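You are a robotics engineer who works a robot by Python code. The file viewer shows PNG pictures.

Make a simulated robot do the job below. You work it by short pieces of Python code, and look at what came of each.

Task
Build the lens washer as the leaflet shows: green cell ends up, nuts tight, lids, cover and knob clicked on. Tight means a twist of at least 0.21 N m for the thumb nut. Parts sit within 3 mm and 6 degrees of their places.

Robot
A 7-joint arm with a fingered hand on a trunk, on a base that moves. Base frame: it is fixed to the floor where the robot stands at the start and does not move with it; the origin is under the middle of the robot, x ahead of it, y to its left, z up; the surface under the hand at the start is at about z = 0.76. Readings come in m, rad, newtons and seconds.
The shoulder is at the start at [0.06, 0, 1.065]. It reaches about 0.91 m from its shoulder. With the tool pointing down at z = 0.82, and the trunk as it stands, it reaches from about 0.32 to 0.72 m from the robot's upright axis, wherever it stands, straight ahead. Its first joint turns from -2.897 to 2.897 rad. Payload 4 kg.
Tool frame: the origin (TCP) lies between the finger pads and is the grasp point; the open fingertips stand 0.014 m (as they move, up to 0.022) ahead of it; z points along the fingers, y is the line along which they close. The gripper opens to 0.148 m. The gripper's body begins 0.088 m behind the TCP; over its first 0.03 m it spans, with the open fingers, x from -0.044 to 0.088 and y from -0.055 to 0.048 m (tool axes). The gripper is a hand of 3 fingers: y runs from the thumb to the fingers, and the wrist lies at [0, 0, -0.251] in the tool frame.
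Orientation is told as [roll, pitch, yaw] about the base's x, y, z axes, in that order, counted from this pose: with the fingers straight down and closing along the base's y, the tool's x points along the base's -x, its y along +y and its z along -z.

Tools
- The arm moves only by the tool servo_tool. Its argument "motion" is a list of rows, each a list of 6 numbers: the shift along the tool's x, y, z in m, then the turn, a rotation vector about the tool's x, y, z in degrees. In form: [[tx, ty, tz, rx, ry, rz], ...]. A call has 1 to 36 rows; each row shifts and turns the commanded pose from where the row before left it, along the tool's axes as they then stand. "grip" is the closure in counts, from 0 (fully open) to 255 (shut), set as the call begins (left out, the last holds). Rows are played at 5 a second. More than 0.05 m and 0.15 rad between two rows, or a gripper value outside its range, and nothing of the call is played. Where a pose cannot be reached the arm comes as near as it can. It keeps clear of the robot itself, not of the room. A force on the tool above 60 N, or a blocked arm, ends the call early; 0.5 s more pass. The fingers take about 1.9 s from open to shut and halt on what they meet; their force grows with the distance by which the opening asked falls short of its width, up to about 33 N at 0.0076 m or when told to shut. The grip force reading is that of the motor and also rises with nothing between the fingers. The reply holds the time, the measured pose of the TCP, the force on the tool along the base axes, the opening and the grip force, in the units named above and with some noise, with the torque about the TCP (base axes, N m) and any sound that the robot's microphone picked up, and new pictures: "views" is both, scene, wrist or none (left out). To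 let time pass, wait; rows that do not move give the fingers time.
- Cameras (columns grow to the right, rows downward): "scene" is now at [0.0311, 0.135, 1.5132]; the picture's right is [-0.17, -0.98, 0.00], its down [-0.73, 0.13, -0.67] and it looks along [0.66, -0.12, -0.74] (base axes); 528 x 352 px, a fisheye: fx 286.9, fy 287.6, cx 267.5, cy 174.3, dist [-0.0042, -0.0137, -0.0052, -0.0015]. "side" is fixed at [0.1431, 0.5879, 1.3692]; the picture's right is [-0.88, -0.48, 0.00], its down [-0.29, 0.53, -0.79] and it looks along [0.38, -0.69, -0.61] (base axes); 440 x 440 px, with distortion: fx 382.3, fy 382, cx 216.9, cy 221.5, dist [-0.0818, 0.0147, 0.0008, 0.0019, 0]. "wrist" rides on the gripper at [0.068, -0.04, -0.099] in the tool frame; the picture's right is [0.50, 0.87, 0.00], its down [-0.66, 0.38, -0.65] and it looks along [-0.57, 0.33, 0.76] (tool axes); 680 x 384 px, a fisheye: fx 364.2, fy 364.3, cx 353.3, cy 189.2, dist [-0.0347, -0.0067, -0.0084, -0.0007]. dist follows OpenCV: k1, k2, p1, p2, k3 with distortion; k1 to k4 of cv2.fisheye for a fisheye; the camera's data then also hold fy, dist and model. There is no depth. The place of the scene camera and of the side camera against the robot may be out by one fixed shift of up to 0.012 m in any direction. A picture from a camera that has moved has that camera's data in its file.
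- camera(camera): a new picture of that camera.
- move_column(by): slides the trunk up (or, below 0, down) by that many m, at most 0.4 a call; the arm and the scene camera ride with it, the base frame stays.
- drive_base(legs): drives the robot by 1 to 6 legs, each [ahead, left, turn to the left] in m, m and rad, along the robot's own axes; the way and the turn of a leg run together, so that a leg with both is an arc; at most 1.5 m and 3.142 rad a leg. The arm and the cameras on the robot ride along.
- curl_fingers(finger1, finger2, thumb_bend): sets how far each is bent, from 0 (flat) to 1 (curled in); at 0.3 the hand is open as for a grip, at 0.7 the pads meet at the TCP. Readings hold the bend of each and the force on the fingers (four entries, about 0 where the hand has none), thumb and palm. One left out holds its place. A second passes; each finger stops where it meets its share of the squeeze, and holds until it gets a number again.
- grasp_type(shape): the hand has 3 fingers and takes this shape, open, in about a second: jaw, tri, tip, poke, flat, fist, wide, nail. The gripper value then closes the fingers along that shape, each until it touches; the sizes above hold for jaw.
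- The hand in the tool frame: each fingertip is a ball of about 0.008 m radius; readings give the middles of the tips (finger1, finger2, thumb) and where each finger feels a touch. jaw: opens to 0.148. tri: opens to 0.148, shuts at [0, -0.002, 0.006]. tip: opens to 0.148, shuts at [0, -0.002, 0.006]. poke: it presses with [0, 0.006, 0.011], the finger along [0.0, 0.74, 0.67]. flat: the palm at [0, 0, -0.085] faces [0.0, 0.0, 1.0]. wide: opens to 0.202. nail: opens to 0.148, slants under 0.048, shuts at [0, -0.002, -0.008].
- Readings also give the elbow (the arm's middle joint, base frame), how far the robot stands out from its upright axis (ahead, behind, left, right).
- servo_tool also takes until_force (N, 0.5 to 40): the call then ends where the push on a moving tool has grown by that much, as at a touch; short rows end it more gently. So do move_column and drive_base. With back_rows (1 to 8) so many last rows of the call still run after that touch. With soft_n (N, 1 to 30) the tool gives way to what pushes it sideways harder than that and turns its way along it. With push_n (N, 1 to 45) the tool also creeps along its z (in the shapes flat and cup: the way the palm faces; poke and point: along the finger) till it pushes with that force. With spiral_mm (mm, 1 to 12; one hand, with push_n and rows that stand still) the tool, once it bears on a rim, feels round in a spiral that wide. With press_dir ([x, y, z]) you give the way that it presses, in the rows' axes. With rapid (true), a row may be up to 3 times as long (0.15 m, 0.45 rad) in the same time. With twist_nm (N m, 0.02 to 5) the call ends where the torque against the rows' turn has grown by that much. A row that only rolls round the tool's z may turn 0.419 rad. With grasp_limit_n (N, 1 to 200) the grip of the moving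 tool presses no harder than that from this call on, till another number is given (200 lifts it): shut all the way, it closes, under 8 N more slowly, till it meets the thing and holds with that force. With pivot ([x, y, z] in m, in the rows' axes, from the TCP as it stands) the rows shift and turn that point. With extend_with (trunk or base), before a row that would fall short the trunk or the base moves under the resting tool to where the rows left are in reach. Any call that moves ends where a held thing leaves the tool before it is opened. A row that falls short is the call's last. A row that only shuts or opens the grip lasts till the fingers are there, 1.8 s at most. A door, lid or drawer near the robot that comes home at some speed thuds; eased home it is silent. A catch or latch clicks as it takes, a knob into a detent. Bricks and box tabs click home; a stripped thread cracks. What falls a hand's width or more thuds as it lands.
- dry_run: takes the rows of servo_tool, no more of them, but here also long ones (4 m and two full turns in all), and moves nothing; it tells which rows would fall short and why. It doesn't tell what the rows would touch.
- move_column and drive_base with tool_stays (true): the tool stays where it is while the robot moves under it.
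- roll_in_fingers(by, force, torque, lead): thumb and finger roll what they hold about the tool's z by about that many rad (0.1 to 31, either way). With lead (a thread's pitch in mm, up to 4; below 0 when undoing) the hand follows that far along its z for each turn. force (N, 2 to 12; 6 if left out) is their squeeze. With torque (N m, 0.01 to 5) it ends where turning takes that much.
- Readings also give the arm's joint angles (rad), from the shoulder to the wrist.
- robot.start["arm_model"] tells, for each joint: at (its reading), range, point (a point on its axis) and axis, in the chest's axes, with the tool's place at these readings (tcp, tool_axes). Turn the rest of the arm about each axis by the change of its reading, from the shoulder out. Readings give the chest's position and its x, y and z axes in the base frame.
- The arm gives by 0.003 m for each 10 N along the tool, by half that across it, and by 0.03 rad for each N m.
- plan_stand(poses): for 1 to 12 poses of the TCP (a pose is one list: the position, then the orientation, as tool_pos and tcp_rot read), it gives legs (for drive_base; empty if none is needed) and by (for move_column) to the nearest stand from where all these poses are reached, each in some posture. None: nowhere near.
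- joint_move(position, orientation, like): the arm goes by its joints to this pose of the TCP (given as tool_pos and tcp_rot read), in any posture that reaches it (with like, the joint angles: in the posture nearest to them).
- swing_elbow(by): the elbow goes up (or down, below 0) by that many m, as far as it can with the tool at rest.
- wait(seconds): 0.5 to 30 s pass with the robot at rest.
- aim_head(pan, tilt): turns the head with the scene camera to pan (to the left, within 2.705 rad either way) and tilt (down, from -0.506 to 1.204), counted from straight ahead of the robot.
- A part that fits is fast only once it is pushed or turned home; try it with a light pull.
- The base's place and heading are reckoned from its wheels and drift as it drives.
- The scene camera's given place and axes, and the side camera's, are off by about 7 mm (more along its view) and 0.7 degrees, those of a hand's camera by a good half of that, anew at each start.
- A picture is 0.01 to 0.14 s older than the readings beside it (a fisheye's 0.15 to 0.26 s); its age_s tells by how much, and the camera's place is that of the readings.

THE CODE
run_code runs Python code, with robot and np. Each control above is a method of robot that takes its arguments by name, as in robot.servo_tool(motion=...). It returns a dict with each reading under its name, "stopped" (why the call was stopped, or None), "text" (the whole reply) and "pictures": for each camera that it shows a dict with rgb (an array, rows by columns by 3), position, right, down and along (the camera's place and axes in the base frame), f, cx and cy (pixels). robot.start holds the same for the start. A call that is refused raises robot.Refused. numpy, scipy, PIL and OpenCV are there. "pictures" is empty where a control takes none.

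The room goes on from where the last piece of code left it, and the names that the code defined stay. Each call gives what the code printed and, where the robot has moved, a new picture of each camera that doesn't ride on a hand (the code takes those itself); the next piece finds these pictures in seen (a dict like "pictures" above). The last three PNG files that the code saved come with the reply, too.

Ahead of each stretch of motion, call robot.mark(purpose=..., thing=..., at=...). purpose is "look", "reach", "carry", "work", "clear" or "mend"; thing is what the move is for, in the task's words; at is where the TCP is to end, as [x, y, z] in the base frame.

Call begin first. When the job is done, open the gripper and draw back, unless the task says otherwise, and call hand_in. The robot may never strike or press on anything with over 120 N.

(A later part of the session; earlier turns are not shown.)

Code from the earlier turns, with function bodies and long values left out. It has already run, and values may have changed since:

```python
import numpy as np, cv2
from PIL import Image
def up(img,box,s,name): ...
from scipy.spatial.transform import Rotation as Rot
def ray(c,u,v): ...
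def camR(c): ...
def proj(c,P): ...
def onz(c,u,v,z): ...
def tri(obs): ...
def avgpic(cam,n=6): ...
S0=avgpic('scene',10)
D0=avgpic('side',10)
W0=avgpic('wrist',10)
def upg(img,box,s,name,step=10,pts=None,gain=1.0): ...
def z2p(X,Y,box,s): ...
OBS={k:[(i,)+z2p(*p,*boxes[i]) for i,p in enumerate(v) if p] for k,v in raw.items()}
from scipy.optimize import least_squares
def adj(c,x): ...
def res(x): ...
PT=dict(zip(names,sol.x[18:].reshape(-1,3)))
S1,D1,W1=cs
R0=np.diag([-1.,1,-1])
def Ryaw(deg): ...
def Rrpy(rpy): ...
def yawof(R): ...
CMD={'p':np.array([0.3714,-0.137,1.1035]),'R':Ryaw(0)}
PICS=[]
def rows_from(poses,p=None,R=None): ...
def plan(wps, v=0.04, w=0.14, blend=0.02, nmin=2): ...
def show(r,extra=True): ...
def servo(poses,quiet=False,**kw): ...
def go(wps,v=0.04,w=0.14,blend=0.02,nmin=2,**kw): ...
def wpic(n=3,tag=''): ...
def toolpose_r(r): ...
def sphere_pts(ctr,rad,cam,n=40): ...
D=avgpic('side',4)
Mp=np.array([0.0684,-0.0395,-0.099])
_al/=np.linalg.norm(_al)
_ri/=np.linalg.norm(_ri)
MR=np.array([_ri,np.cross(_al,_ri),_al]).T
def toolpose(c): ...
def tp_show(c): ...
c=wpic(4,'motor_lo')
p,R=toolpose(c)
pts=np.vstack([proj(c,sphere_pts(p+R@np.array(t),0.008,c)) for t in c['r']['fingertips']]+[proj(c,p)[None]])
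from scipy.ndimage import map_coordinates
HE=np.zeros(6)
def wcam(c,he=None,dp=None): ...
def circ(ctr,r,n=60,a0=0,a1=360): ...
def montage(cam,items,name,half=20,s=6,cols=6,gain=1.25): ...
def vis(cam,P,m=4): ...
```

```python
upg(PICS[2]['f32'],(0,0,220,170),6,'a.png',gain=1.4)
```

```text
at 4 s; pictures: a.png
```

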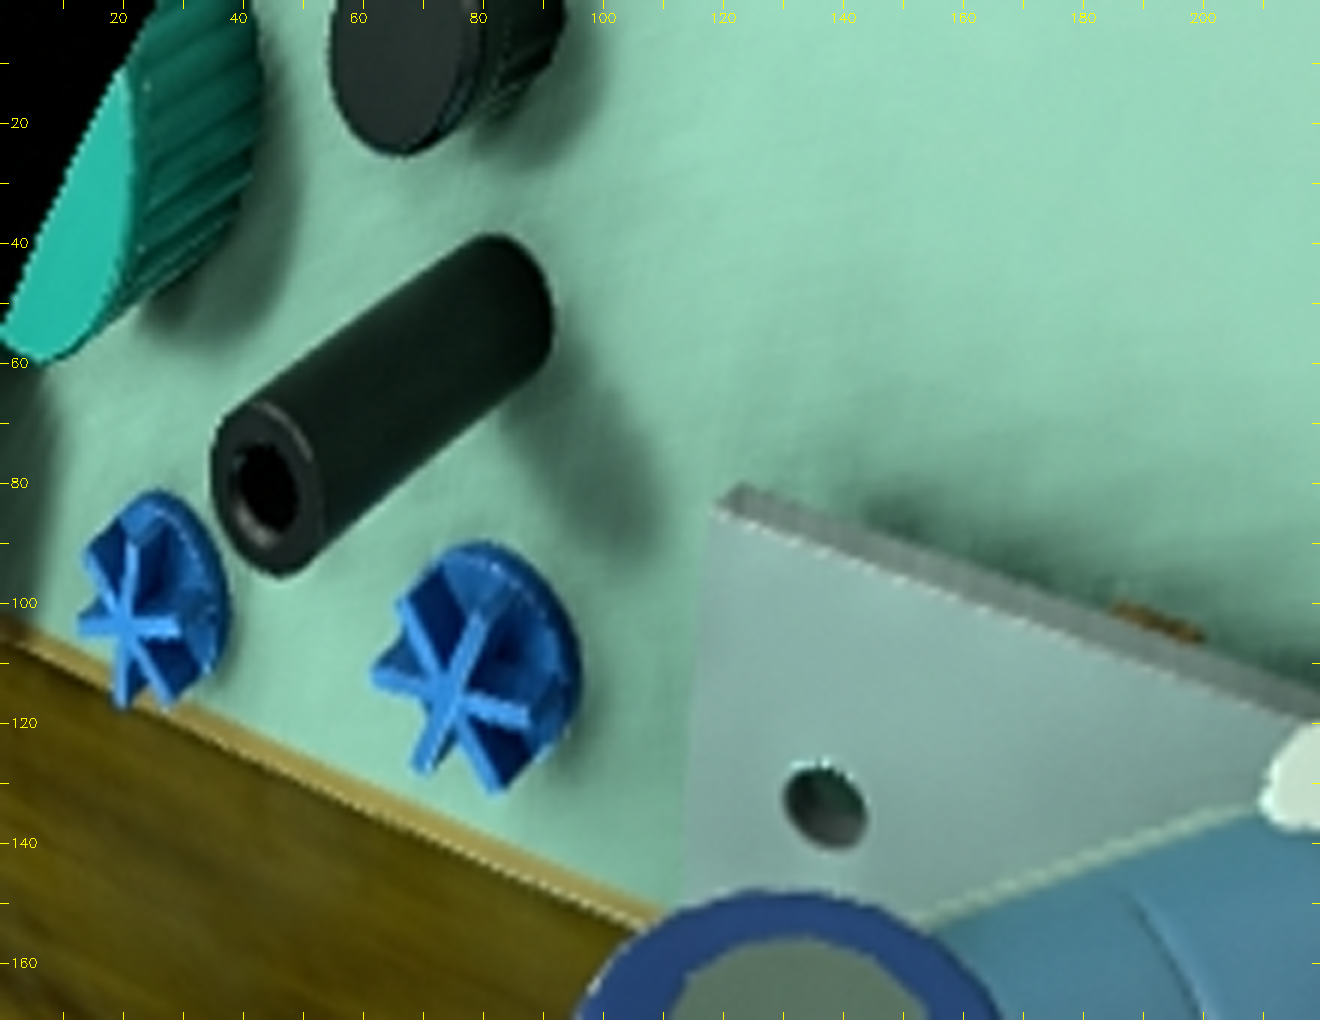

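```python
from scipy.sparse import lil_matrix
OB=[]  # (cam key, name, u, v, sigma)
for k,v in OBS.items():
    for i,u,vv in v:
        OB.append((['S','D',0][i],k,u,vv,0.45 if k not in('cFR','cupO','cupT','cover','impA','impB') else 1.0))
def addobs(pi,box,s,d,sig=0.4):
    for k,p in d.items(): OB.append((pi,k)+z2p(p[0],p[1],box,s)+(sig,))
addobs(1,(0,0),4,{'deckhR':(808,324),'ringL':(1399,571),'motor':(1411,259),'spA':(542,152),'impA':(593,283),'impB':(378,248),'cov1':(103,83),'cov2':(151,125),'cov3':(104,297),'cov4':(56,246)})
addobs(1,(420,0),5,{'axRt':(223,127),'axLt':(614,402),'seat':(379,217),'tubeB':(982,204),'tubeA':(1053,289),'nutL':(979,524),'postLt':(925,693),'postLb':(758,503),'cBL':(722,674),'cellB':(1206,430),'cellA':(1294,561),'baskO':(926,853),'Lc1':(747,105)})
addobs(2,(400,0),5,{'axRt':(708,319),'axLt':(1150,725),'seat':(849,429),'deckhL':(154,1201),'postLb':(1214,787),'cBL':(1131,988),'baskO':(1295,1160),'Lc1':(1279,274)})
addobs(2,(0,0),6,{'deckhR':(825,806),'spA':(267,489),'impA':(451,701),'impB':(127,626)})
addobs(2,(280,50),7,{'motor':(506,462)})
addobs('D',(70,155),6,{'cov1':(1072,96),'cov2':(1030,112),'cov3':(965,68),'cov4':(1008,54),'Lc1':(806,830)},0.6)
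addobs(0,(140,0),3,{'cov1':(89,222),'cov2':(124,260),'cov3':(58,332),'Lc1':(1092,426)},0.6)
XS=np.zeros(12); DP={}
def BA(sp=0.0004,sr=0.001,verbose=True,thr=1.0):
    global HE,XS,DP
    cnt={}
    for o in OB: cnt[o[1]]=cnt.get(o[1],0)+1
    nm=[k for k in cnt if cnt[k]>=2]; ob=[o for o in OB if o[1] in nm]
    pis=sorted({o[0] for o in ob if not isinstance(o[0],str)})
    def cam_(k,he,xs,dp): return adj(S0,xs[:6]) if k=='S' else adj(D0,xs[6:]) if k=='D' else wcam(PICS[k],he,dp)
    for k in nm:
        if k not in PT: PT[k]=tri([(cam_(o[0],HE,XS,DP.get(o[0])),o[2],o[3]) for o in ob if o[1]==k])[0]
    x0=np.r_[HE,XS,np.concatenate([DP.get(i,np.zeros(6)) for i in pis]),np.concatenate([PT[k] for k in nm])]
    off=18+6*len(pis); keys=['S','D']+pis
    grp={k:[o for o in ob if o[0]==k] for k in keys}
    gi={k:np.array([nm.index(o[1]) for o in grp[k]]) for k in keys}; guv={k:np.array([o[2:5] for o in grp[k]]) for k in keys}
    def f(x):
        P=x[off:].reshape(-1,3); r=[]
        for j,k in enumerate(keys):
            c=cam_(k,x[:6],x[6:18],x[6+6*j:12+6*j] if j>=2 else None)
            r.append(((proj(c,P[gi[k]])-guv[k][:,:2])/guv[k][:,2:]).ravel())
        r.append(x[:6]/np.r_[[0.003]*3,[0.005]*3]); r.append(x[6:18]/np.r_[[0.007]*3,[0.008]*3,[0.007]*3,[0.008]*3])
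        r.append((x[18:off].reshape(-1,6)/np.r_[[sp]*3,[sr]*3]).ravel())
        for g in CONS: r.append(np.atleast_1d(g(dict(zip(nm,P)))))
        return np.concatenate(r)
    s=least_squares(f,x0,loss='soft_l1',f_scale=1.5,x_scale=0.002)
    HE=s.x[:6]; XS=s.x[6:18]; DP={k:s.x[18+6*j:24+6*j] for j,k in enumerate(pis)}
    for k,p in zip(nm,s.x[off:].reshape(-1,3)): PT[k]=p
    C=np.linalg.inv(s.jac.T@s.jac); sd=np.sqrt(np.diag(C))
    global SD; SD=dict(zip(nm,sd[off:].reshape(-1,3)))
    if verbose:
        print('HE mm',np.round(HE[:3]*1e3,2),'deg',np.round(np.degrees(HE[3:]),2),'sd',np.round(sd[:3]*1e3,2),np.round(np.degrees(sd[3:6]),2),'rms',np.sqrt(np.mean(s.fun**2)).round(2))
        for k in pis: print(' pic',k,PICS[k]['tag'],np.round(DP[k][:3]*1e3,2),np.round(np.degrees(DP[k][3:]),2))
        for o in ob:
            e=proj(cam_(o[0],HE,XS,DP.get(o[0])),PT[o[1]])-o[2:4]
            if np.abs(e).max()>thr: print('  res',o[0],o[1],np.round(e,1))
CONS=[]
def WC(i): 
    i=i%len(PICS); return wcam(PICS[i],None,DP.get(i))
def pp(*ks):
    for k in ks: print(k,np.round(PT[k],4),np.round(SD[k]*1e3,1) if k in SD else '')
BA()
pp(*PT.keys())
```

```text
HE mm [-1.2   0.97  1.38] deg [-0.19 -0.32  0.04] sd [2.56 2.54 2.87] [0.16 0.15 0.18] rms 0.5
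 pic 0 start [0.05 0.22 0.11] [ 0.03 -0.01  0.04]
 pic 1 motor_hi [ 0.   -0.64  0.12] [-0.03 -0.   -0.14]
 pic 2 motor_lo [-0.07  0.28 -0.26] [0.01 0.   0.04]
  res 0 postLt [0.4 1. ]
  res D impA [ 0.  -1.1]
  res 0 impA [-0.3  2.1]
  res 0 impB [-0.5  1.5]
gearA [0.6197 0.2626 0.8036] [3.  2.9 3.3]
gearB [0.611  0.1779 0.8029] [2.9 2.8 3.3]
deckhL [0.6066 0.083  0.7887] [2.8 2.7 3.2]
deckhR [ 0.5858 -0.1089  0.7887] [2.7 2.5 3.2]
ringL [0.6025 0.0243 0.7919] [2.7 2.6 3.3]
ringR [ 0.5937 -0.0502  0.7922] [2.8 2.6 3.3]
motor [0.5326 0.0017 0.8001] [2.7 2.6 3.2]
postLt [0.4864 0.1871 0.8538] [2.7 2.8 3. ]
postLb [0.4863 0.1883 0.7937] [2.7 2.8 3.1]
postRt [ 0.4646 -0.0045  0.8529] [2.7 2.6 3.1]
postRb [ 0.4646 -0.004   0.7917] [2.7 2.7 3.2]
L [0.4131 0.1297 0.7926] [2.7 2.8 3.1]
R [0.406  0.0704 0.7925] [2.7 2.8 3.1]
nutL [0.4651 0.2487 0.7858] [2.8 2.9 3.2]
nutR [ 0.4724 -0.2912  0.7832] [3.  2.6 3.8]
cellA [0.4212 0.303  0.8209] [2.8 3.  3.2]
cellB [0.4166 0.253  0.8203] [2.8 2.9 3.1]
pin [0.3968 0.0081 0.8009] [2.7 2.7 3.1]
lidO [ 0.4361 -0.1567  0.7927] [2.8 2.6 3.3]
lidT [ 0.5288 -0.2296  0.7921] [3.  2.5 3.6]
cBL [0.5194 0.2072 0.7915] [2.7 2.8 3.1]
cBR [ 0.4925 -0.0307  0.7907] [2.7 2.6 3.2]
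cFR [ 0.3737 -0.0181  0.7883] [2.9 2.9 3.8]
cFL [0.4016 0.2198 0.7932] [2.8 2.9 3.2]
tubeA [0.4188 0.1994 0.8184] [2.7 2.8 3.1]
tubeB [0.4161 0.1755 0.8183] [2.7 2.8 3. ]
axLt [0.4791 0.1279 0.8242] [2.7 2.7 3. ]
axRt [0.4709 0.055  0.8234] [2.6 2.6 3. ]
seat [0.4755 0.0916 0.8002] [2.7 2.7 3.1]
baskO [0.5284 0.2788 0.8006] [2.8 2.9 3.2]
baskT [ 0.3624 -0.1987  0.7978] [3.1 3.6 4.2]
knob [ 0.5157 -0.1688  0.7845] [2.8 2.5 3.4]
spA [ 0.5508 -0.1652  0.8093] [2.7 2.5 3.1]
spB [ 0.3866 -0.2545  0.8082] [3.2 3.8 4.3]
impA [ 0.592  -0.1648  0.7814] [2.8 2.6 3.3]
impB [ 0.5951 -0.2292  0.7807] [2.8 2.8 3.4]
cupO [ 0.4496 -0.2243  0.8065] [3.2 2.8 4.8]
cupT [ 0.3796 -0.2946  0.8075] [4.3 6.9 7. ]
cover [ 0.5686 -0.2969  0.8219] [4.1 3.2 5.2]
cov1 [ 0.5399 -0.2953  0.8244] [2.8 2.6 3.4]
cov2 [ 0.5507 -0.2754  0.8224] [2.8 2.6 3.3]
cov3 [ 0.5961 -0.296   0.8239] [2.9 2.7 3.5]
cov4 [ 0.5846 -0.3195  0.8234] [ 7.5 14.4 11.2]
Lc1 [0.4273 0.1435 0.7929] [2.7 2.8 3.1]
at 4 s; pictures: none, as the robot has not moved
```

```python
def radial_edges(img,ctr,r0,r1,angs,thr=4):
    out=[]
    rr=np.arange(r0,r1,0.25)
    sm=cv2.GaussianBlur(img,(0,0),0.6)
    for a in np.radians(angs):
        u=ctr[0]+rr*np.cos(a); v=ctr[1]+rr*np.sin(a)
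        pr=np.stack([map_coordinates(sm[...,k],[v,u],order=1,mode='nearest') for k in range(3)],1)
        b=(pr[:,2]-0.5*pr[:,0]-0.5*pr[:,1])
        g=-np.gradient(b,0.25); i=np.argmax(g)
        if g[i]<thr: continue
        w=np.clip(g-0.5*g[i],0,None)*(np.abs(rr-rr[i])<2); r=(w*rr).sum()/w.sum()
        out.append((ctr[0]+r*np.cos(a),ctr[1]+r*np.sin(a)))
    return np.array(out)
TE={}
TE[2]=[radial_edges(PICS[2]['f32'],(432,128),15,36,range(130,275,6)),radial_edges(PICS[2]['f32'],(351,232),14,34,range(195,350,6)),radial_edges(PICS[2]['f32'],(271,125),15,36,range(-95,50,6))]
TE[0]=[radial_edges(PICS[0]['f32'],(572,70),15,38,range(165,315,6)),radial_edges(PICS[0]['f32'],(351,302),12,30,range(195,350,6)),radial_edges(PICS[0]['f32'],(132,70),15,38,range(-135,15,6))]
upg(PICS[2]['f32'],(230,80,480,280),5,'a.png',gain=1.3,pts=np.vstack(TE[2]))
ims=[upg(PICS[0]['f32'],b,5,None,gain=1.3,pts=np.vstack(TE[0])) for b in [(85,30,175,130),(305,265,395,365),(530,30,620,130)]]
Image.fromarray(np.hstack(ims)).save('b.png')
c0=dict(position=Mp,right=MR[:,0],down=MR[:,1],along=MR[:,2],**{k:W0[k] for k in ('f','fy','cx','cy','dist','model')})
for i in (0,2):
    for j,e in enumerate(TE[i]):
        D_=np.array([ray(c0,*q) for q in e]); n=np.linalg.lstsq(D_,np.ones(len(D_)),rcond=None)[0]
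        al=np.arccos(1/np.linalg.norm(n)); d=n/np.linalg.norm(n)
        t=np.array(PICS[i]['r']['fingertips'][j]); L=np.linalg.norm(t-Mp)
        print(i,j,'rad',round(L*np.sin(al)*1e3,2),'ctr-reading',np.round((Mp+d*L-t)*1e3,2),'rms px',np.round(np.std(np.arccos(D_@d)-al)*364,2))
```

```text
0 0 rad 11.01 ctr-reading [ 3.1   3.4  -2.83] rms px 0.16
0 1 rad 10.51 ctr-reading [-2.98  1.12 -4.98] rms px 0.31
0 2 rad 10.59 ctr-reading [-0.32 -5.53 -2.64] rms px 0.2
2 0 rad 11.53 ctr-reading [ 2.97  3.47 -0.66] rms px 0.32
2 1 rad 11.3 ctr-reading [-3.83  1.76 -4.49] rms px 0.37
2 2 rad 11.06 ctr-reading [-1.93 -3.74 -1.02] rms px 0.15
at 4 s; pictures: a.png, b.png
```

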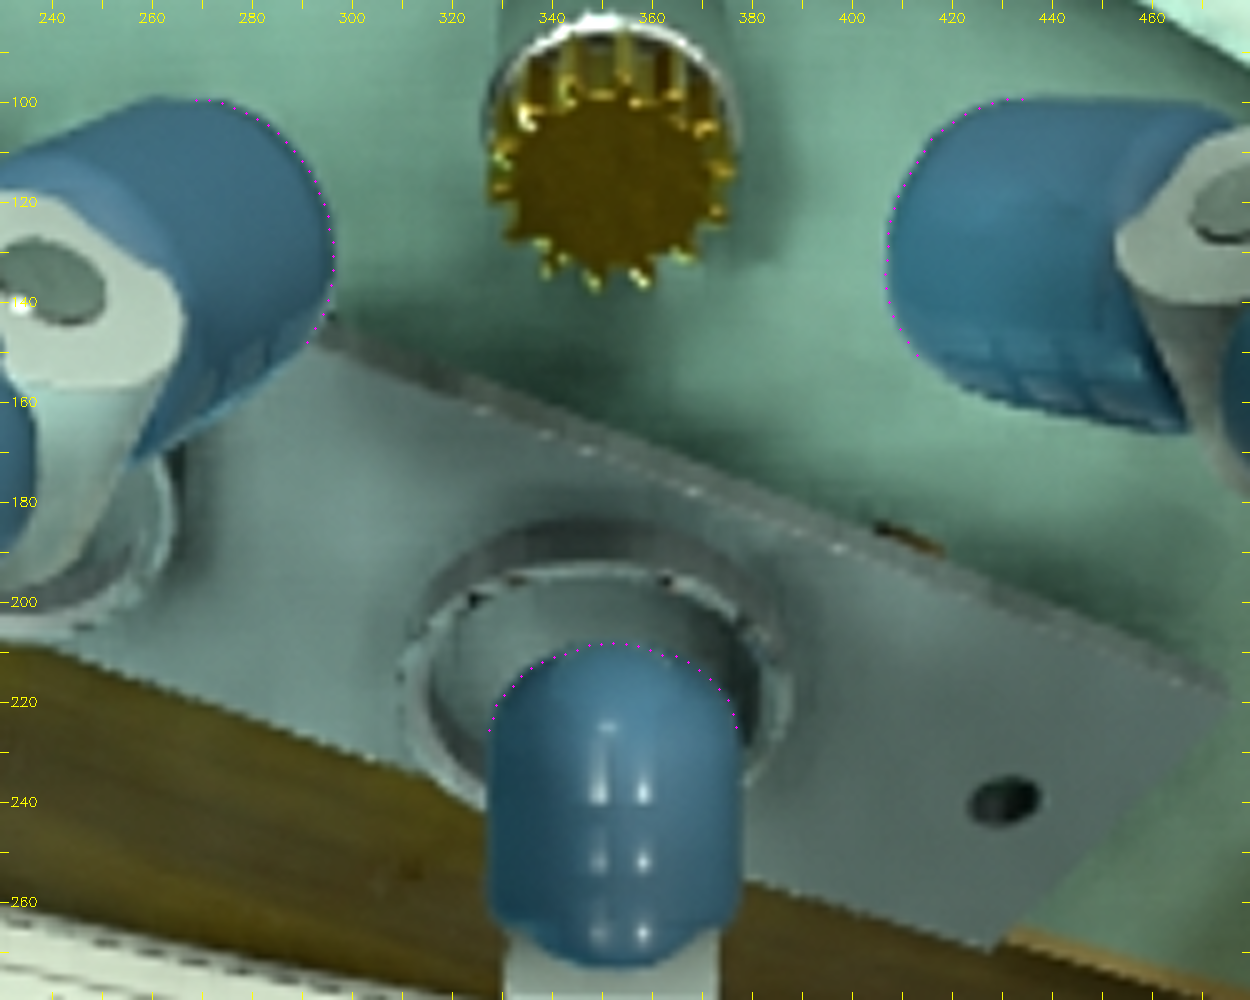

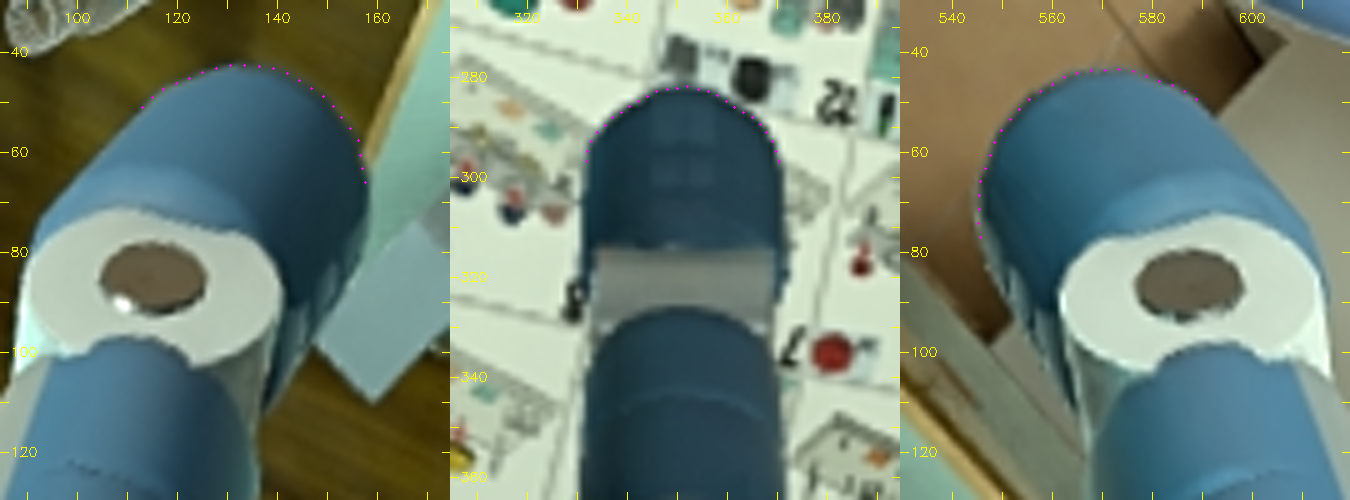

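```python
AZ=np.radians([30,150,-90]); UF=np.c_[np.cos(AZ),np.sin(AZ),0*AZ]
def tcam(he):
    Rm=Rot.from_rotvec(he[3:]).as_matrix()@MR
    return dict(position=Mp+he[:3],right=Rm[:,0],down=Rm[:,1],along=Rm[:,2],**{k:W0[k] for k in ('f','fy','cx','cy','dist','model')})
def fit_tips(sel,rot):
    def f(x):
        he=np.r_[x[0],x[1],0,rot]; c=tcam(he); r=[]
        for n,i in enumerate(sel):
            rr,zz,rho=x[2+3*n:5+3*n]
            for j,e in enumerate(TE[i]):
                ctr=UF[j]*rr+[0,0,zz]; d=ctr-c['position']
                D_=np.array([ray(c,*q) for q in e]); r.append((np.linalg.norm(np.cross(D_,d),axis=1)-rho)*1e3)
            r.append([(rho-0.0105)*1e3*2])
        return np.concatenate(r)
    x0=[0,0]
    for i in sel: x0+=[np.linalg.norm(PICS[i]['r']['fingertips'][0][:2])+0.003,0.003,0.0105]
    s=least_squares(f,x0,x_scale=0.001); print(sel,np.round(s.x*1e3,2),np.std(s.fun).round(3))
for sel in ([0],[2],[0,2]):
    fit_tips(sel,HE[3:]); fit_tips(sel,np.zeros(3))
```

```text
[0] [-4.14  3.3  79.81 -7.18 10.27] 0.364
[0] [-1.88  2.01 83.51 -1.72 10.36] 0.283
[2] [-2.63  2.25 32.03 -3.18 10.46] 0.145
[2] [-2.49  2.14 32.23 -1.46 10.44] 0.177
[0, 2] [-3.61  2.88 80.52 -6.34 10.36 31.6  -4.72 10.36] 0.281
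[0, 2] [-2.45  2.19 82.8  -2.62 10.35 32.24 -1.43 10.44] 0.242
at 4 s; pictures: none, as the robot has not moved
```

```python
HEP=np.array([-0.0024,0.00215,0.005,0,0,0]); HES=np.array([0.0005,0.0005,0.001,0.004,0.004,0.004])
import inspect
def BA(sp=0.0004,sr=0.001,verbose=True,thr=1.2,last=4):
    global HE,XS,DP,SD
    cnt={}
    for o in OB: cnt[o[1]]=cnt.get(o[1],0)+1
    nm=[k for k in cnt if cnt[k]>=2]; ob=[o for o in OB if o[1] in nm]
    pis=sorted({o[0] for o in ob if not isinstance(o[0],str)})
    def cam_(k,he,xs,dp): return adj(S0,xs[:6]) if k=='S' else adj(D0,xs[6:]) if k=='D' else wcam(PICS[k],he,dp)
    for k in nm:
        if k not in PT: PT[k]=tri([(cam_(o[0],HE,XS,DP.get(o[0])),o[2],o[3]) for o in ob if o[1]==k])[0]
    x0=np.r_[HE,XS,np.concatenate([DP.get(i,np.zeros(6)) for i in pis]),np.concatenate([PT[k] for k in nm])]
    off=18+6*len(pis); keys=['S','D']+pis
    grp={k:[o for o in ob if o[0]==k] for k in keys}
    gi={k:np.array([nm.index(o[1]) for o in grp[k]]) for k in keys}; guv={k:np.array([o[2:5] for o in grp[k]]) for k in keys}
    sig=np.array([np.r_[[sp]*3,[sr]*3]*PICS[i].get('loose',1) for i in pis])
    def f(x):
        P=x[off:].reshape(-1,3); r=[]
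        for j,k in enumerate(keys):
            c=cam_(k,x[:6],x[6:18],x[6+6*j:12+6*j] if j>=2 else None)
            r.append(((proj(c,P[gi[k]])-guv[k][:,:2])/guv[k][:,2:]).ravel())
        r.append((x[:6]-HEP)/HES); r.append(x[6:18]/np.r_[[0.007]*3,[0.008]*3,[0.007]*3,[0.008]*3])
        r.append((x[18:off].reshape(-1,6)/sig).ravel())
        d=dict(zip(nm,P))
        for g in CONS: r.append(np.atleast_1d(g(d)))
        return np.concatenate(r)
    s=least_squares(f,x0,loss='soft_l1',f_scale=1.5,x_scale=0.002)
    HE=s.x[:6]; XS=s.x[6:18]; DP={k:s.x[18+6*j:24+6*j] for j,k in enumerate(pis)}
    for k,p in zip(nm,s.x[off:].reshape(-1,3)): PT[k]=p
    C=np.linalg.inv(s.jac.T@s.jac); sd=np.sqrt(np.diag(C))
    SD=dict(zip(nm,sd[off:].reshape(-1,3)))
    if verbose:
        print('HE mm',np.round(HE[:3]*1e3,2),'deg',np.round(np.degrees(HE[3:]),2),'sd',np.round(sd[:3]*1e3,2),np.round(np.degrees(sd[3:6]),2),'rms',np.sqrt(np.mean(s.fun**2)).round(2))
        for k in pis[-last:]: print(' pic',k,PICS[k]['tag'],np.round(DP[k][:3]*1e3,2),np.round(np.degrees(DP[k][3:]),2))
        for o in ob:
            e=proj(cam_(o[0],HE,XS,DP.get(o[0])),PT[o[1]])-o[2:4]
            if np.abs(e).max()>thr: print('  res',o[0],o[1],np.round(e,1))
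OB[:]=[o for o in OB if not(o[1] in('impA','impB') and o[0] in('S','D',0))]
PICS[1]['loose']=2.5
CONS=[lambda d:np.array([d[k][2]-d['L'][2] for k in('R','Lc1','cBL','cBR','cFL','postLb','postRb')])/0.0005,
      lambda d:np.array([d['axLt'][2]-d['axRt'][2],d['postLt'][2]-d['postRt'][2],d['tubeA'][2]-d['tubeB'][2],d['gearA'][2]-d['gearB'][2],d['deckhL'][2]-d['deckhR'][2],d['nutL'][2]-d['nutR'][2],d['cellA'][2]-d['cellB'][2],d['spA'][2]-d['spB'][2],d['impA'][2]-d['impB'][2],d['lidO'][2]-d['lidT'][2],d['cupO'][2]-d['cupT'][2],d['baskO'][2]-d['baskT'][2]])/0.0003,
      lambda d:np.r_[(d['postLt']-d['postLb'])[:2],(d['postRt']-d['postRb'])[:2]]/0.0003]
BA()
pp('motor','seat','axLt','axRt','L','postLt','postRt','gearA','gearB','spA','impA','nutL','deckhR')
c=WC(2); m=PT['motor']; s_=PT['seat']
def at(p,z): return np.array([p[0],p[1],z])
pts=np.vstack([proj(c,circ(m,0.0112)),proj(c,circ(at(m,m[2]-0.031),0.012)),proj(c,circ(at(m,m[2]-0.011),0.012))])
upg(c['f32'],(300,50,410,150),9,'a.png',gain=1.3,pts=pts)
pts=np.vstack([proj(c,circ(s_,0.0125)),proj(c,circ(s_,0.015)),proj(c,circ(at(s_,PT['L'][2]),0.015)),proj(c,circ(PT['axRt'],0.003,20)),proj(c,circ(at(PT['axRt'],PT['L'][2]),0.003,20))])
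upg(c['f32'],(495,20,615,130),9,'b.png',gain=1.1,pts=pts)
```

```text
HE mm [-2.4   2.16  5.02] deg [-0.07 -0.4  -0.  ] sd [0.5  0.5  0.99] [0.11 0.12 0.15] rms 0.48
 pic 0 start [0.02 0.16 0.11] [ 0.03 -0.    0.01]
 pic 1 motor_hi [-0.14 -0.68  0.31] [-0.07 -0.03 -0.2 ]
 pic 2 motor_lo [-0.02 -0.04 -0.17] [-0.02 -0.01  0.01]
motor [0.5342 0.002  0.7966] [1.  0.8 1.6]
seat [0.477  0.092  0.7964] [0.8 1.  1.4]
axLt [0.4807 0.1284 0.8201] [0.9 1.1 1.3]
axRt [0.4724 0.0551 0.82  ] [0.8 0.8 1.3]
L [0.4146 0.1299 0.7886] [1.  1.2 1.3]
postLt [0.488  0.1884 0.8491] [1.  1.2 1.3]
postRt [ 0.4661 -0.004   0.8492] [0.9 0.9 1.3]
gearA [0.6216 0.2634 0.7989] [1.5 1.4 1.5]
gearB [0.6125 0.1785 0.7989] [1.3 1.3 1.5]
spA [ 0.5524 -0.1649  0.8063] [1.  0.9 1.3]
impA [ 0.5939 -0.1648  0.7781] [1.4 1.3 1.9]
nutL [0.4667 0.2492 0.7812] [1.1 1.3 1.4]
deckhR [ 0.5876 -0.1087  0.7852] [1.  0.9 1.4]
at 4 s; pictures: a.png, b.png
```

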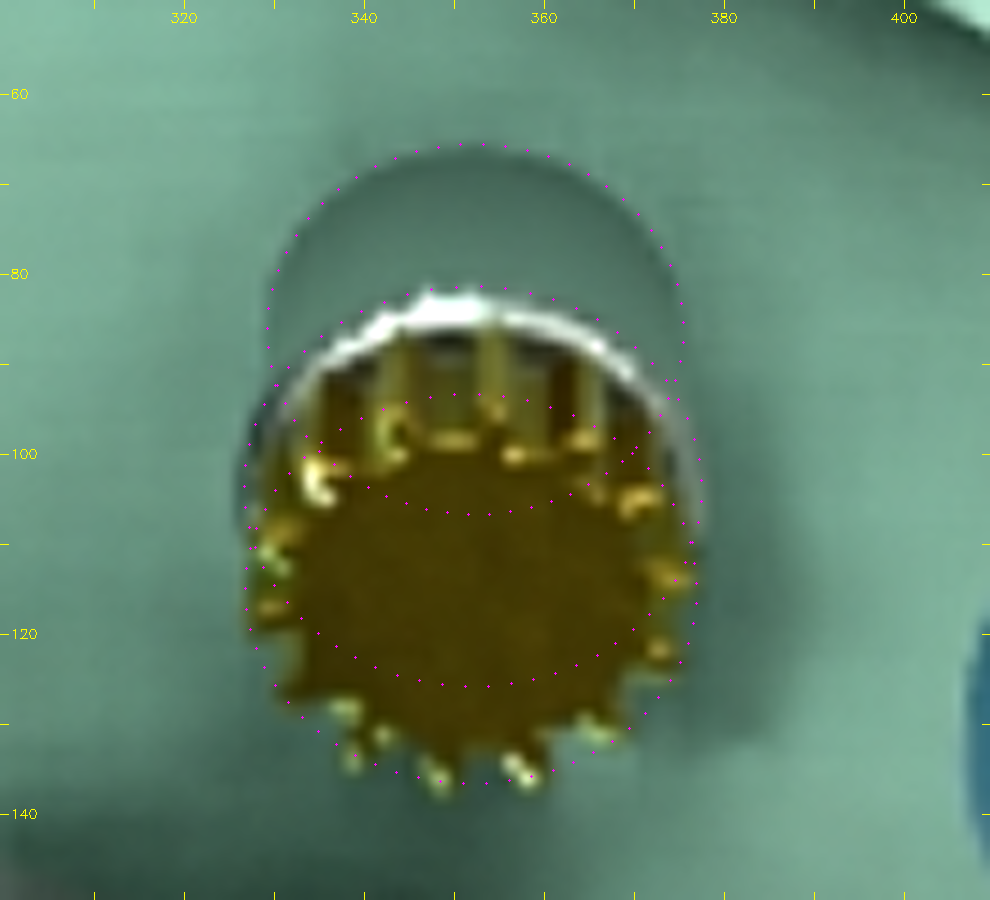

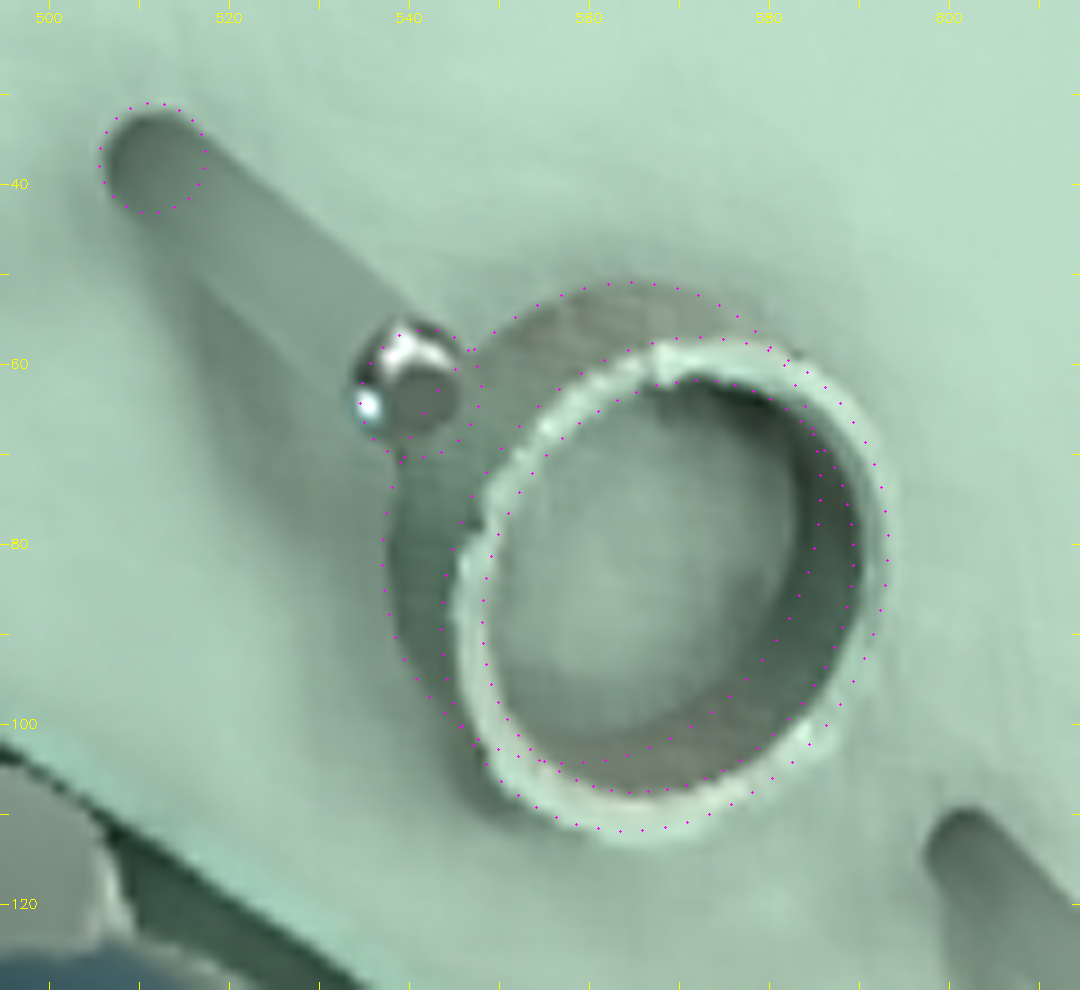

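```python
def g_(w): return int(round(255*(1-w/0.148)))
def anchor(c=None):
    c=PICS[-1] if c is None else c
    p,R=toolpose(c); CMD['p']=p.copy(); CMD['R']=R.copy()
def still(n): return [(CMD['p'].copy(),CMD['R'].copy())]*n
def go(wps,v=0.04,w=0.14,blend=0.02,nmin=2,hold=0,**kw):
    ps=plan(wps,v,w,blend,nmin); return servo(ps+[ps[-1]]*hold,**kw)
anchor()
m=PT['motor']
r=go([((m[0],m[1],0.825),-7),((m[0],m[1],0.7965),-6.5)],v=0.012,blend=0.01,hold=1,grip=g_(0.034))
c=wpic(3,'motor_at'); tp_show(c)
cc=WC(-1); p,R=toolpose(c)
pts=np.vstack([proj(cc,circ(m,0.0112)),proj(cc,circ(at(m,m[2]-0.031),0.012)),proj(cc,at(p,m[2]))[None]])
upg(c['f32'],(250,80,460,260),5,'a.png',gain=1.3,pts=pts)
```

```text
t 5.8 pos [0.5334, 0.0006, 0.7947] rot [0.3, 0.2, -6.8] F [0.0, 0.9, 0.7] T [0.04, -0.02, 0.02] w 0.0328 ff 0.0 stop None
   | joints allow a turn about the tool's z of: [5.236, -2.269]
   tips [[0.021, 0.0123, 0.0062], [-0.0227, 0.0121, 0.0057], [0.0007, -0.0257, 0.006]] ffs [0.0, 0.0, 0.0, 0.0, 0.0, 0.1] j7 -1.571
tool(cam) [0.5327 0.0021 0.7963] [ 0.33  0.15 -6.83] cmd [0.5342 0.002  0.7965] -6.5
at 6 s; pictures: scene, side, a.png
```

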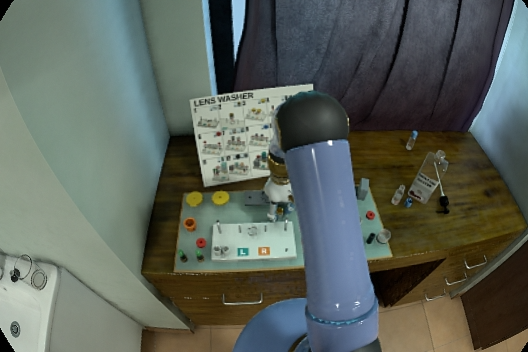

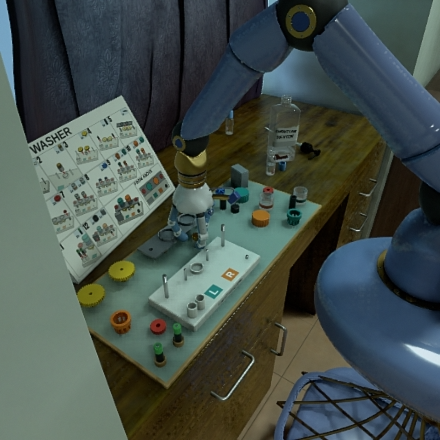

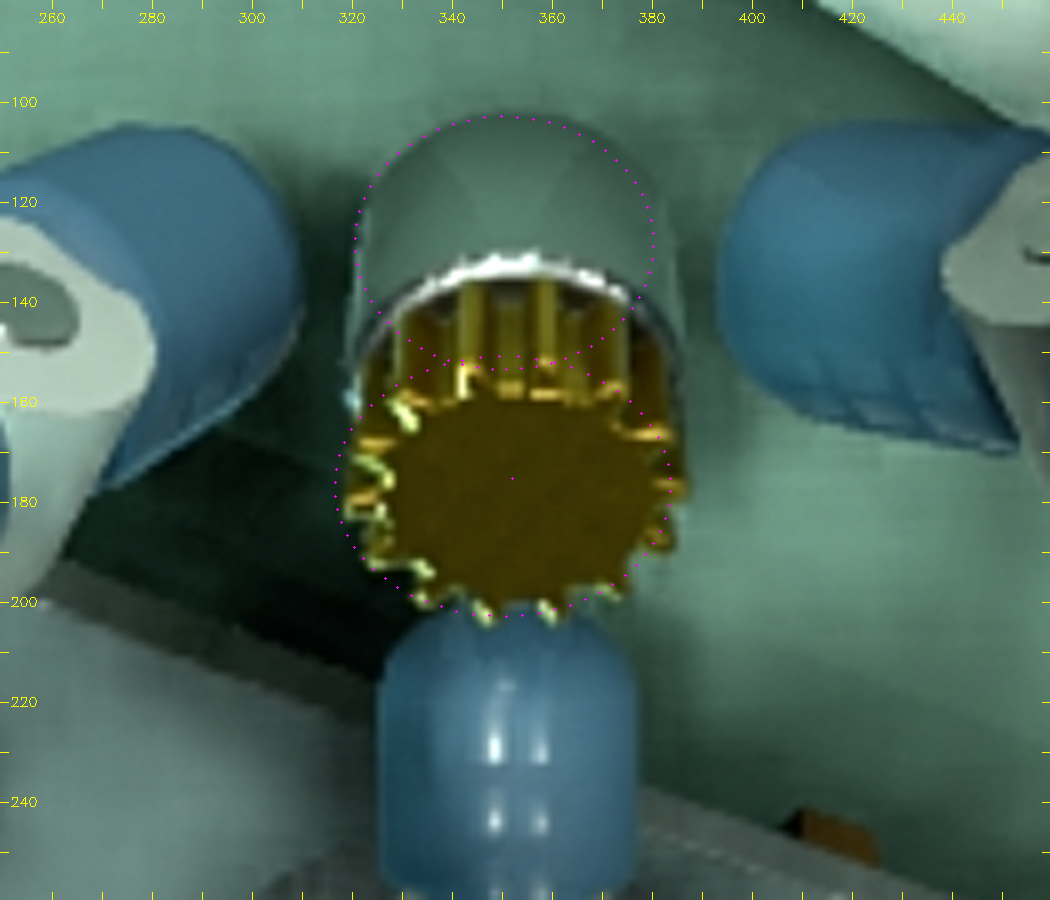

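```python
r=servo(still(3),grip=g_(0.010),grasp_limit_n=20)
print(r['text'])
c=wpic(3,'motor_grip'); tp_show(c)
cc=WC(-1); p,R=toolpose(c)
pts=np.vstack([proj(cc,circ(m,0.0112)),proj(cc,circ(at(m,m[2]-0.031),0.012)),proj(cc,at(p,m[2]))[None]])
upg(c['f32'],(250,80,460,260),5,'a.png',gain=1.3,pts=pts)
```

```text
t 7.0 pos [0.5334, 0.0008, 0.7948] rot [0.3, 0.2, -6.8] F [0.1, -0.8, 0.1] T [-0.03, 0.0, 0.02] w 0.024 ff 13.9 stop None
   | mean force: [-0.09, 0.1, 0.24]
   | touch: [[0.0116, 0.0056, 0.0051], [-0.0105, 0.0046, 0.0038], [0.0007, -0.0123, 0.0047]]
   | joints allow a turn about the tool's z of: [5.236, -2.269]
   tips [[0.0155, 0.0095, 0.005], [-0.0134, 0.0075, 0.0042], [0.0004, -0.0169, 0.0044]] ffs [12.0, 10.2, 0.1, 0.0, 11.2, 0.0] j7 -1.571
clock: 7.0
tool_pos: [0.5334, 0.0008, 0.7948]
tcp_rot: [0.006, 0.004, -0.119]
force: [0.1, -0.8, 0.1]
mean force: [-0.09, 0.1, 0.24]
torque: [-0.03, 0.0, 0.02]
gripper_width: 0.024
finger_force: 13.9
shape: jaw
bend: [0.65, 0.66, 0.64]
finger forces: [12.0, 10.2, 0.1, 0.0, 11.2, 0.0]
fingertips: [[0.0155, 0.0095, 0.005], [-0.0134, 0.0075, 0.0042], [0.0004, -0.0169, 0.0044]]
touch: [[0.0116, 0.0056, 0.0051], [-0.0105, 0.0046, 0.0038], [0.0007, -0.0123, 0.0047]]
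joint angles: [-0.093, 0.749, -0.122, 1.772, 0.15, 0.632, -1.571]
elbow: [0.3132, 0.0217, 1.2886]
joints allow a turn about the tool's z of: [5.236, -2.269]
trunk travel left (down, up): [-0.5, 0.09]
robot x, y, heading: [-0.0007, 0.0018, -0.002]
stands out: [0.592, 0.285, 0.325, 0.261]
chest position: [0.0008, -0.0014, 1.0662]
chest axes: [[1.0, 0.0, -0.0001], [0.0, 1.0, -0.0001], [0.0001, 0.0001, 1.0]]
head pan, tilt: [-0.175, 0.834]
tool(cam) [0.5327 0.0022 0.7964] [ 0.33  0.12 -6.82] cmd [0.5342 0.002  0.7965] -6.5
at 7 s; pictures: scene, side, a.png
```

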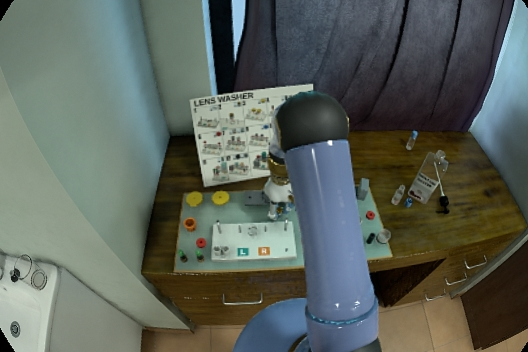

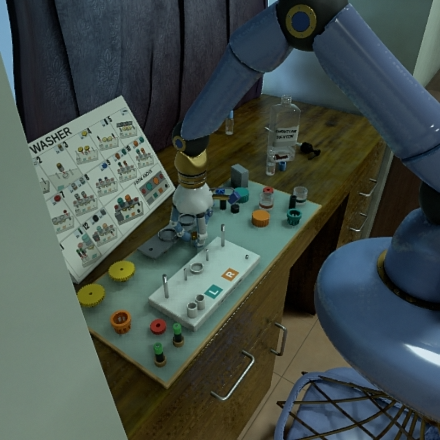

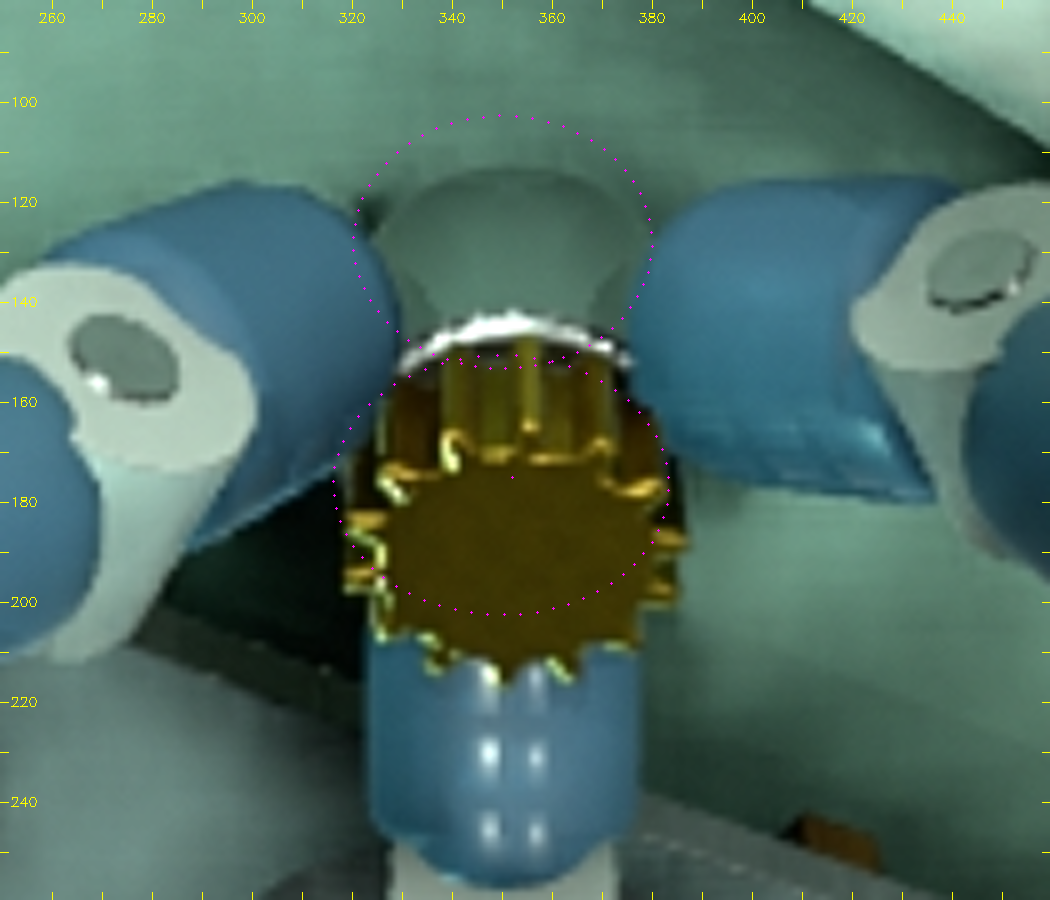

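```python
s_=PT['seat']
robot.mark(purpose='carry',thing='motor',at=[float(s_[0]),float(s_[1]),0.817])
anchor()
r=go([((0.533,0.003,0.865),-10),((s_[0],s_[1],0.865),-36.5),((s_[0],s_[1],0.845),-36.5)],v=0.025,blend=0.025,hold=2)
c=wpic(4,'motor_hover'); tp_show(c)
cc=WC(-1); p,R=toolpose(c)
pts=np.vstack([proj(cc,circ(s_,0.0125)),proj(cc,circ(s_,0.015))]+[proj(cc,PT[k])[None] for k in PT])
upg(c['f32'],(0,0,680,384),2,'a.png',gain=1.2,pts=pts,step=20)
upg(c['f32'],(270,50,440,230),6,'b.png',gain=1.1,pts=pts)
```

```text
t 9.7 pos [0.4785, 0.0911, 0.8432] rot [-0.3, -0.2, -36.4] F [0.5, -1.4, -0.2] T [0.0, 0.01, 0.0] w 0.0232 ff 14.5 stop None
   | mean force: [-0.03, -0.04, -0.55]
   | touch: [[0.0123, 0.0047, 0.005], [-0.0088, 0.0051, 0.0039], [0.0011, -0.0129, 0.0049]]
   | joints allow a turn about the tool's z of: [4.712, -3.142]
   tips [[0.0164, 0.0083, 0.0048], [-0.0134, 0.0075, 0.0042], [0.0001, -0.0186, 0.0046]] ffs [12.8, 9.7, 0.0, 0.0, 12.2, 0.1] j7 -0.888
tool(cam) [0.4775 0.0929 0.8437] [ -0.26  -0.14 -36.33] cmd [0.477 0.092 0.845] -36.5
at 10 s; pictures: scene, side, a.png, b.png
```

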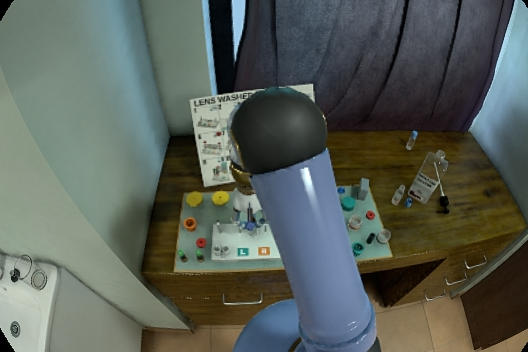

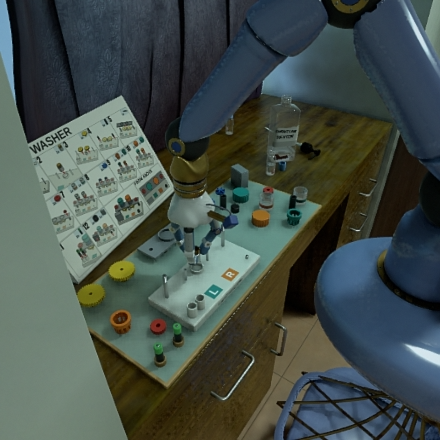

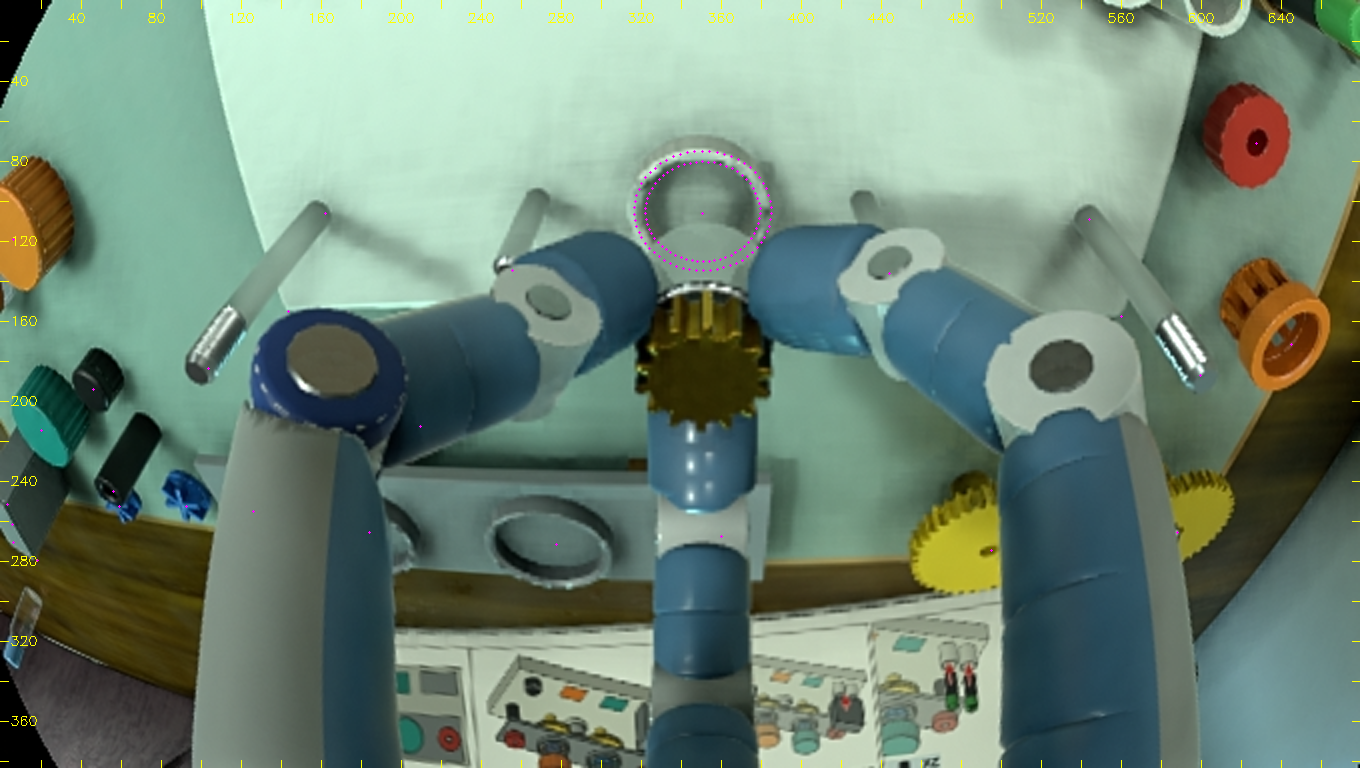

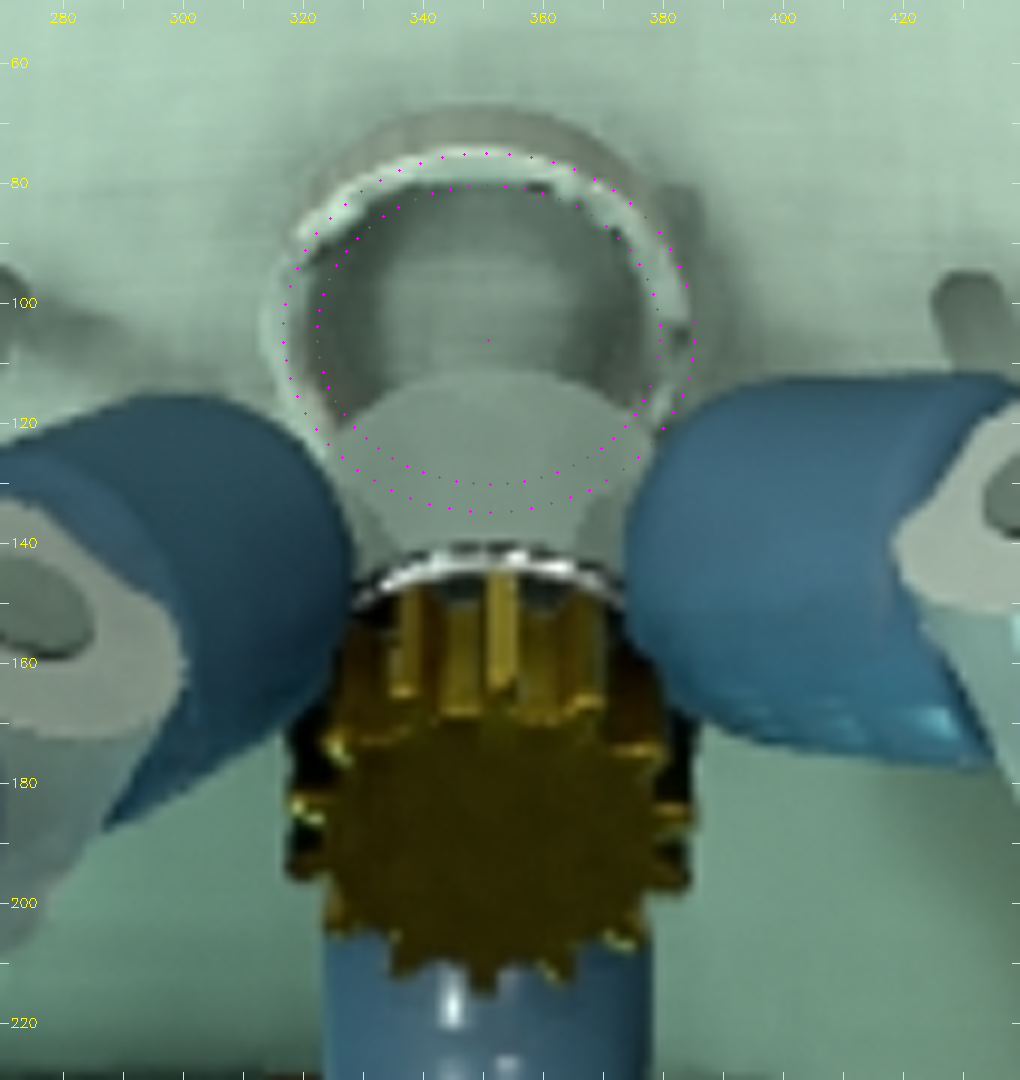

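```python
c=PICS[-1]
upg(c['f32'],(0,60,290,310),5,'a.png',gain=1.25)
upg(c['f32'],(410,0,680,310),4,'b.png',gain=1.2)
print(len(PICS)-1)
```

```text
5
at 10 s; pictures: a.png, b.png
```

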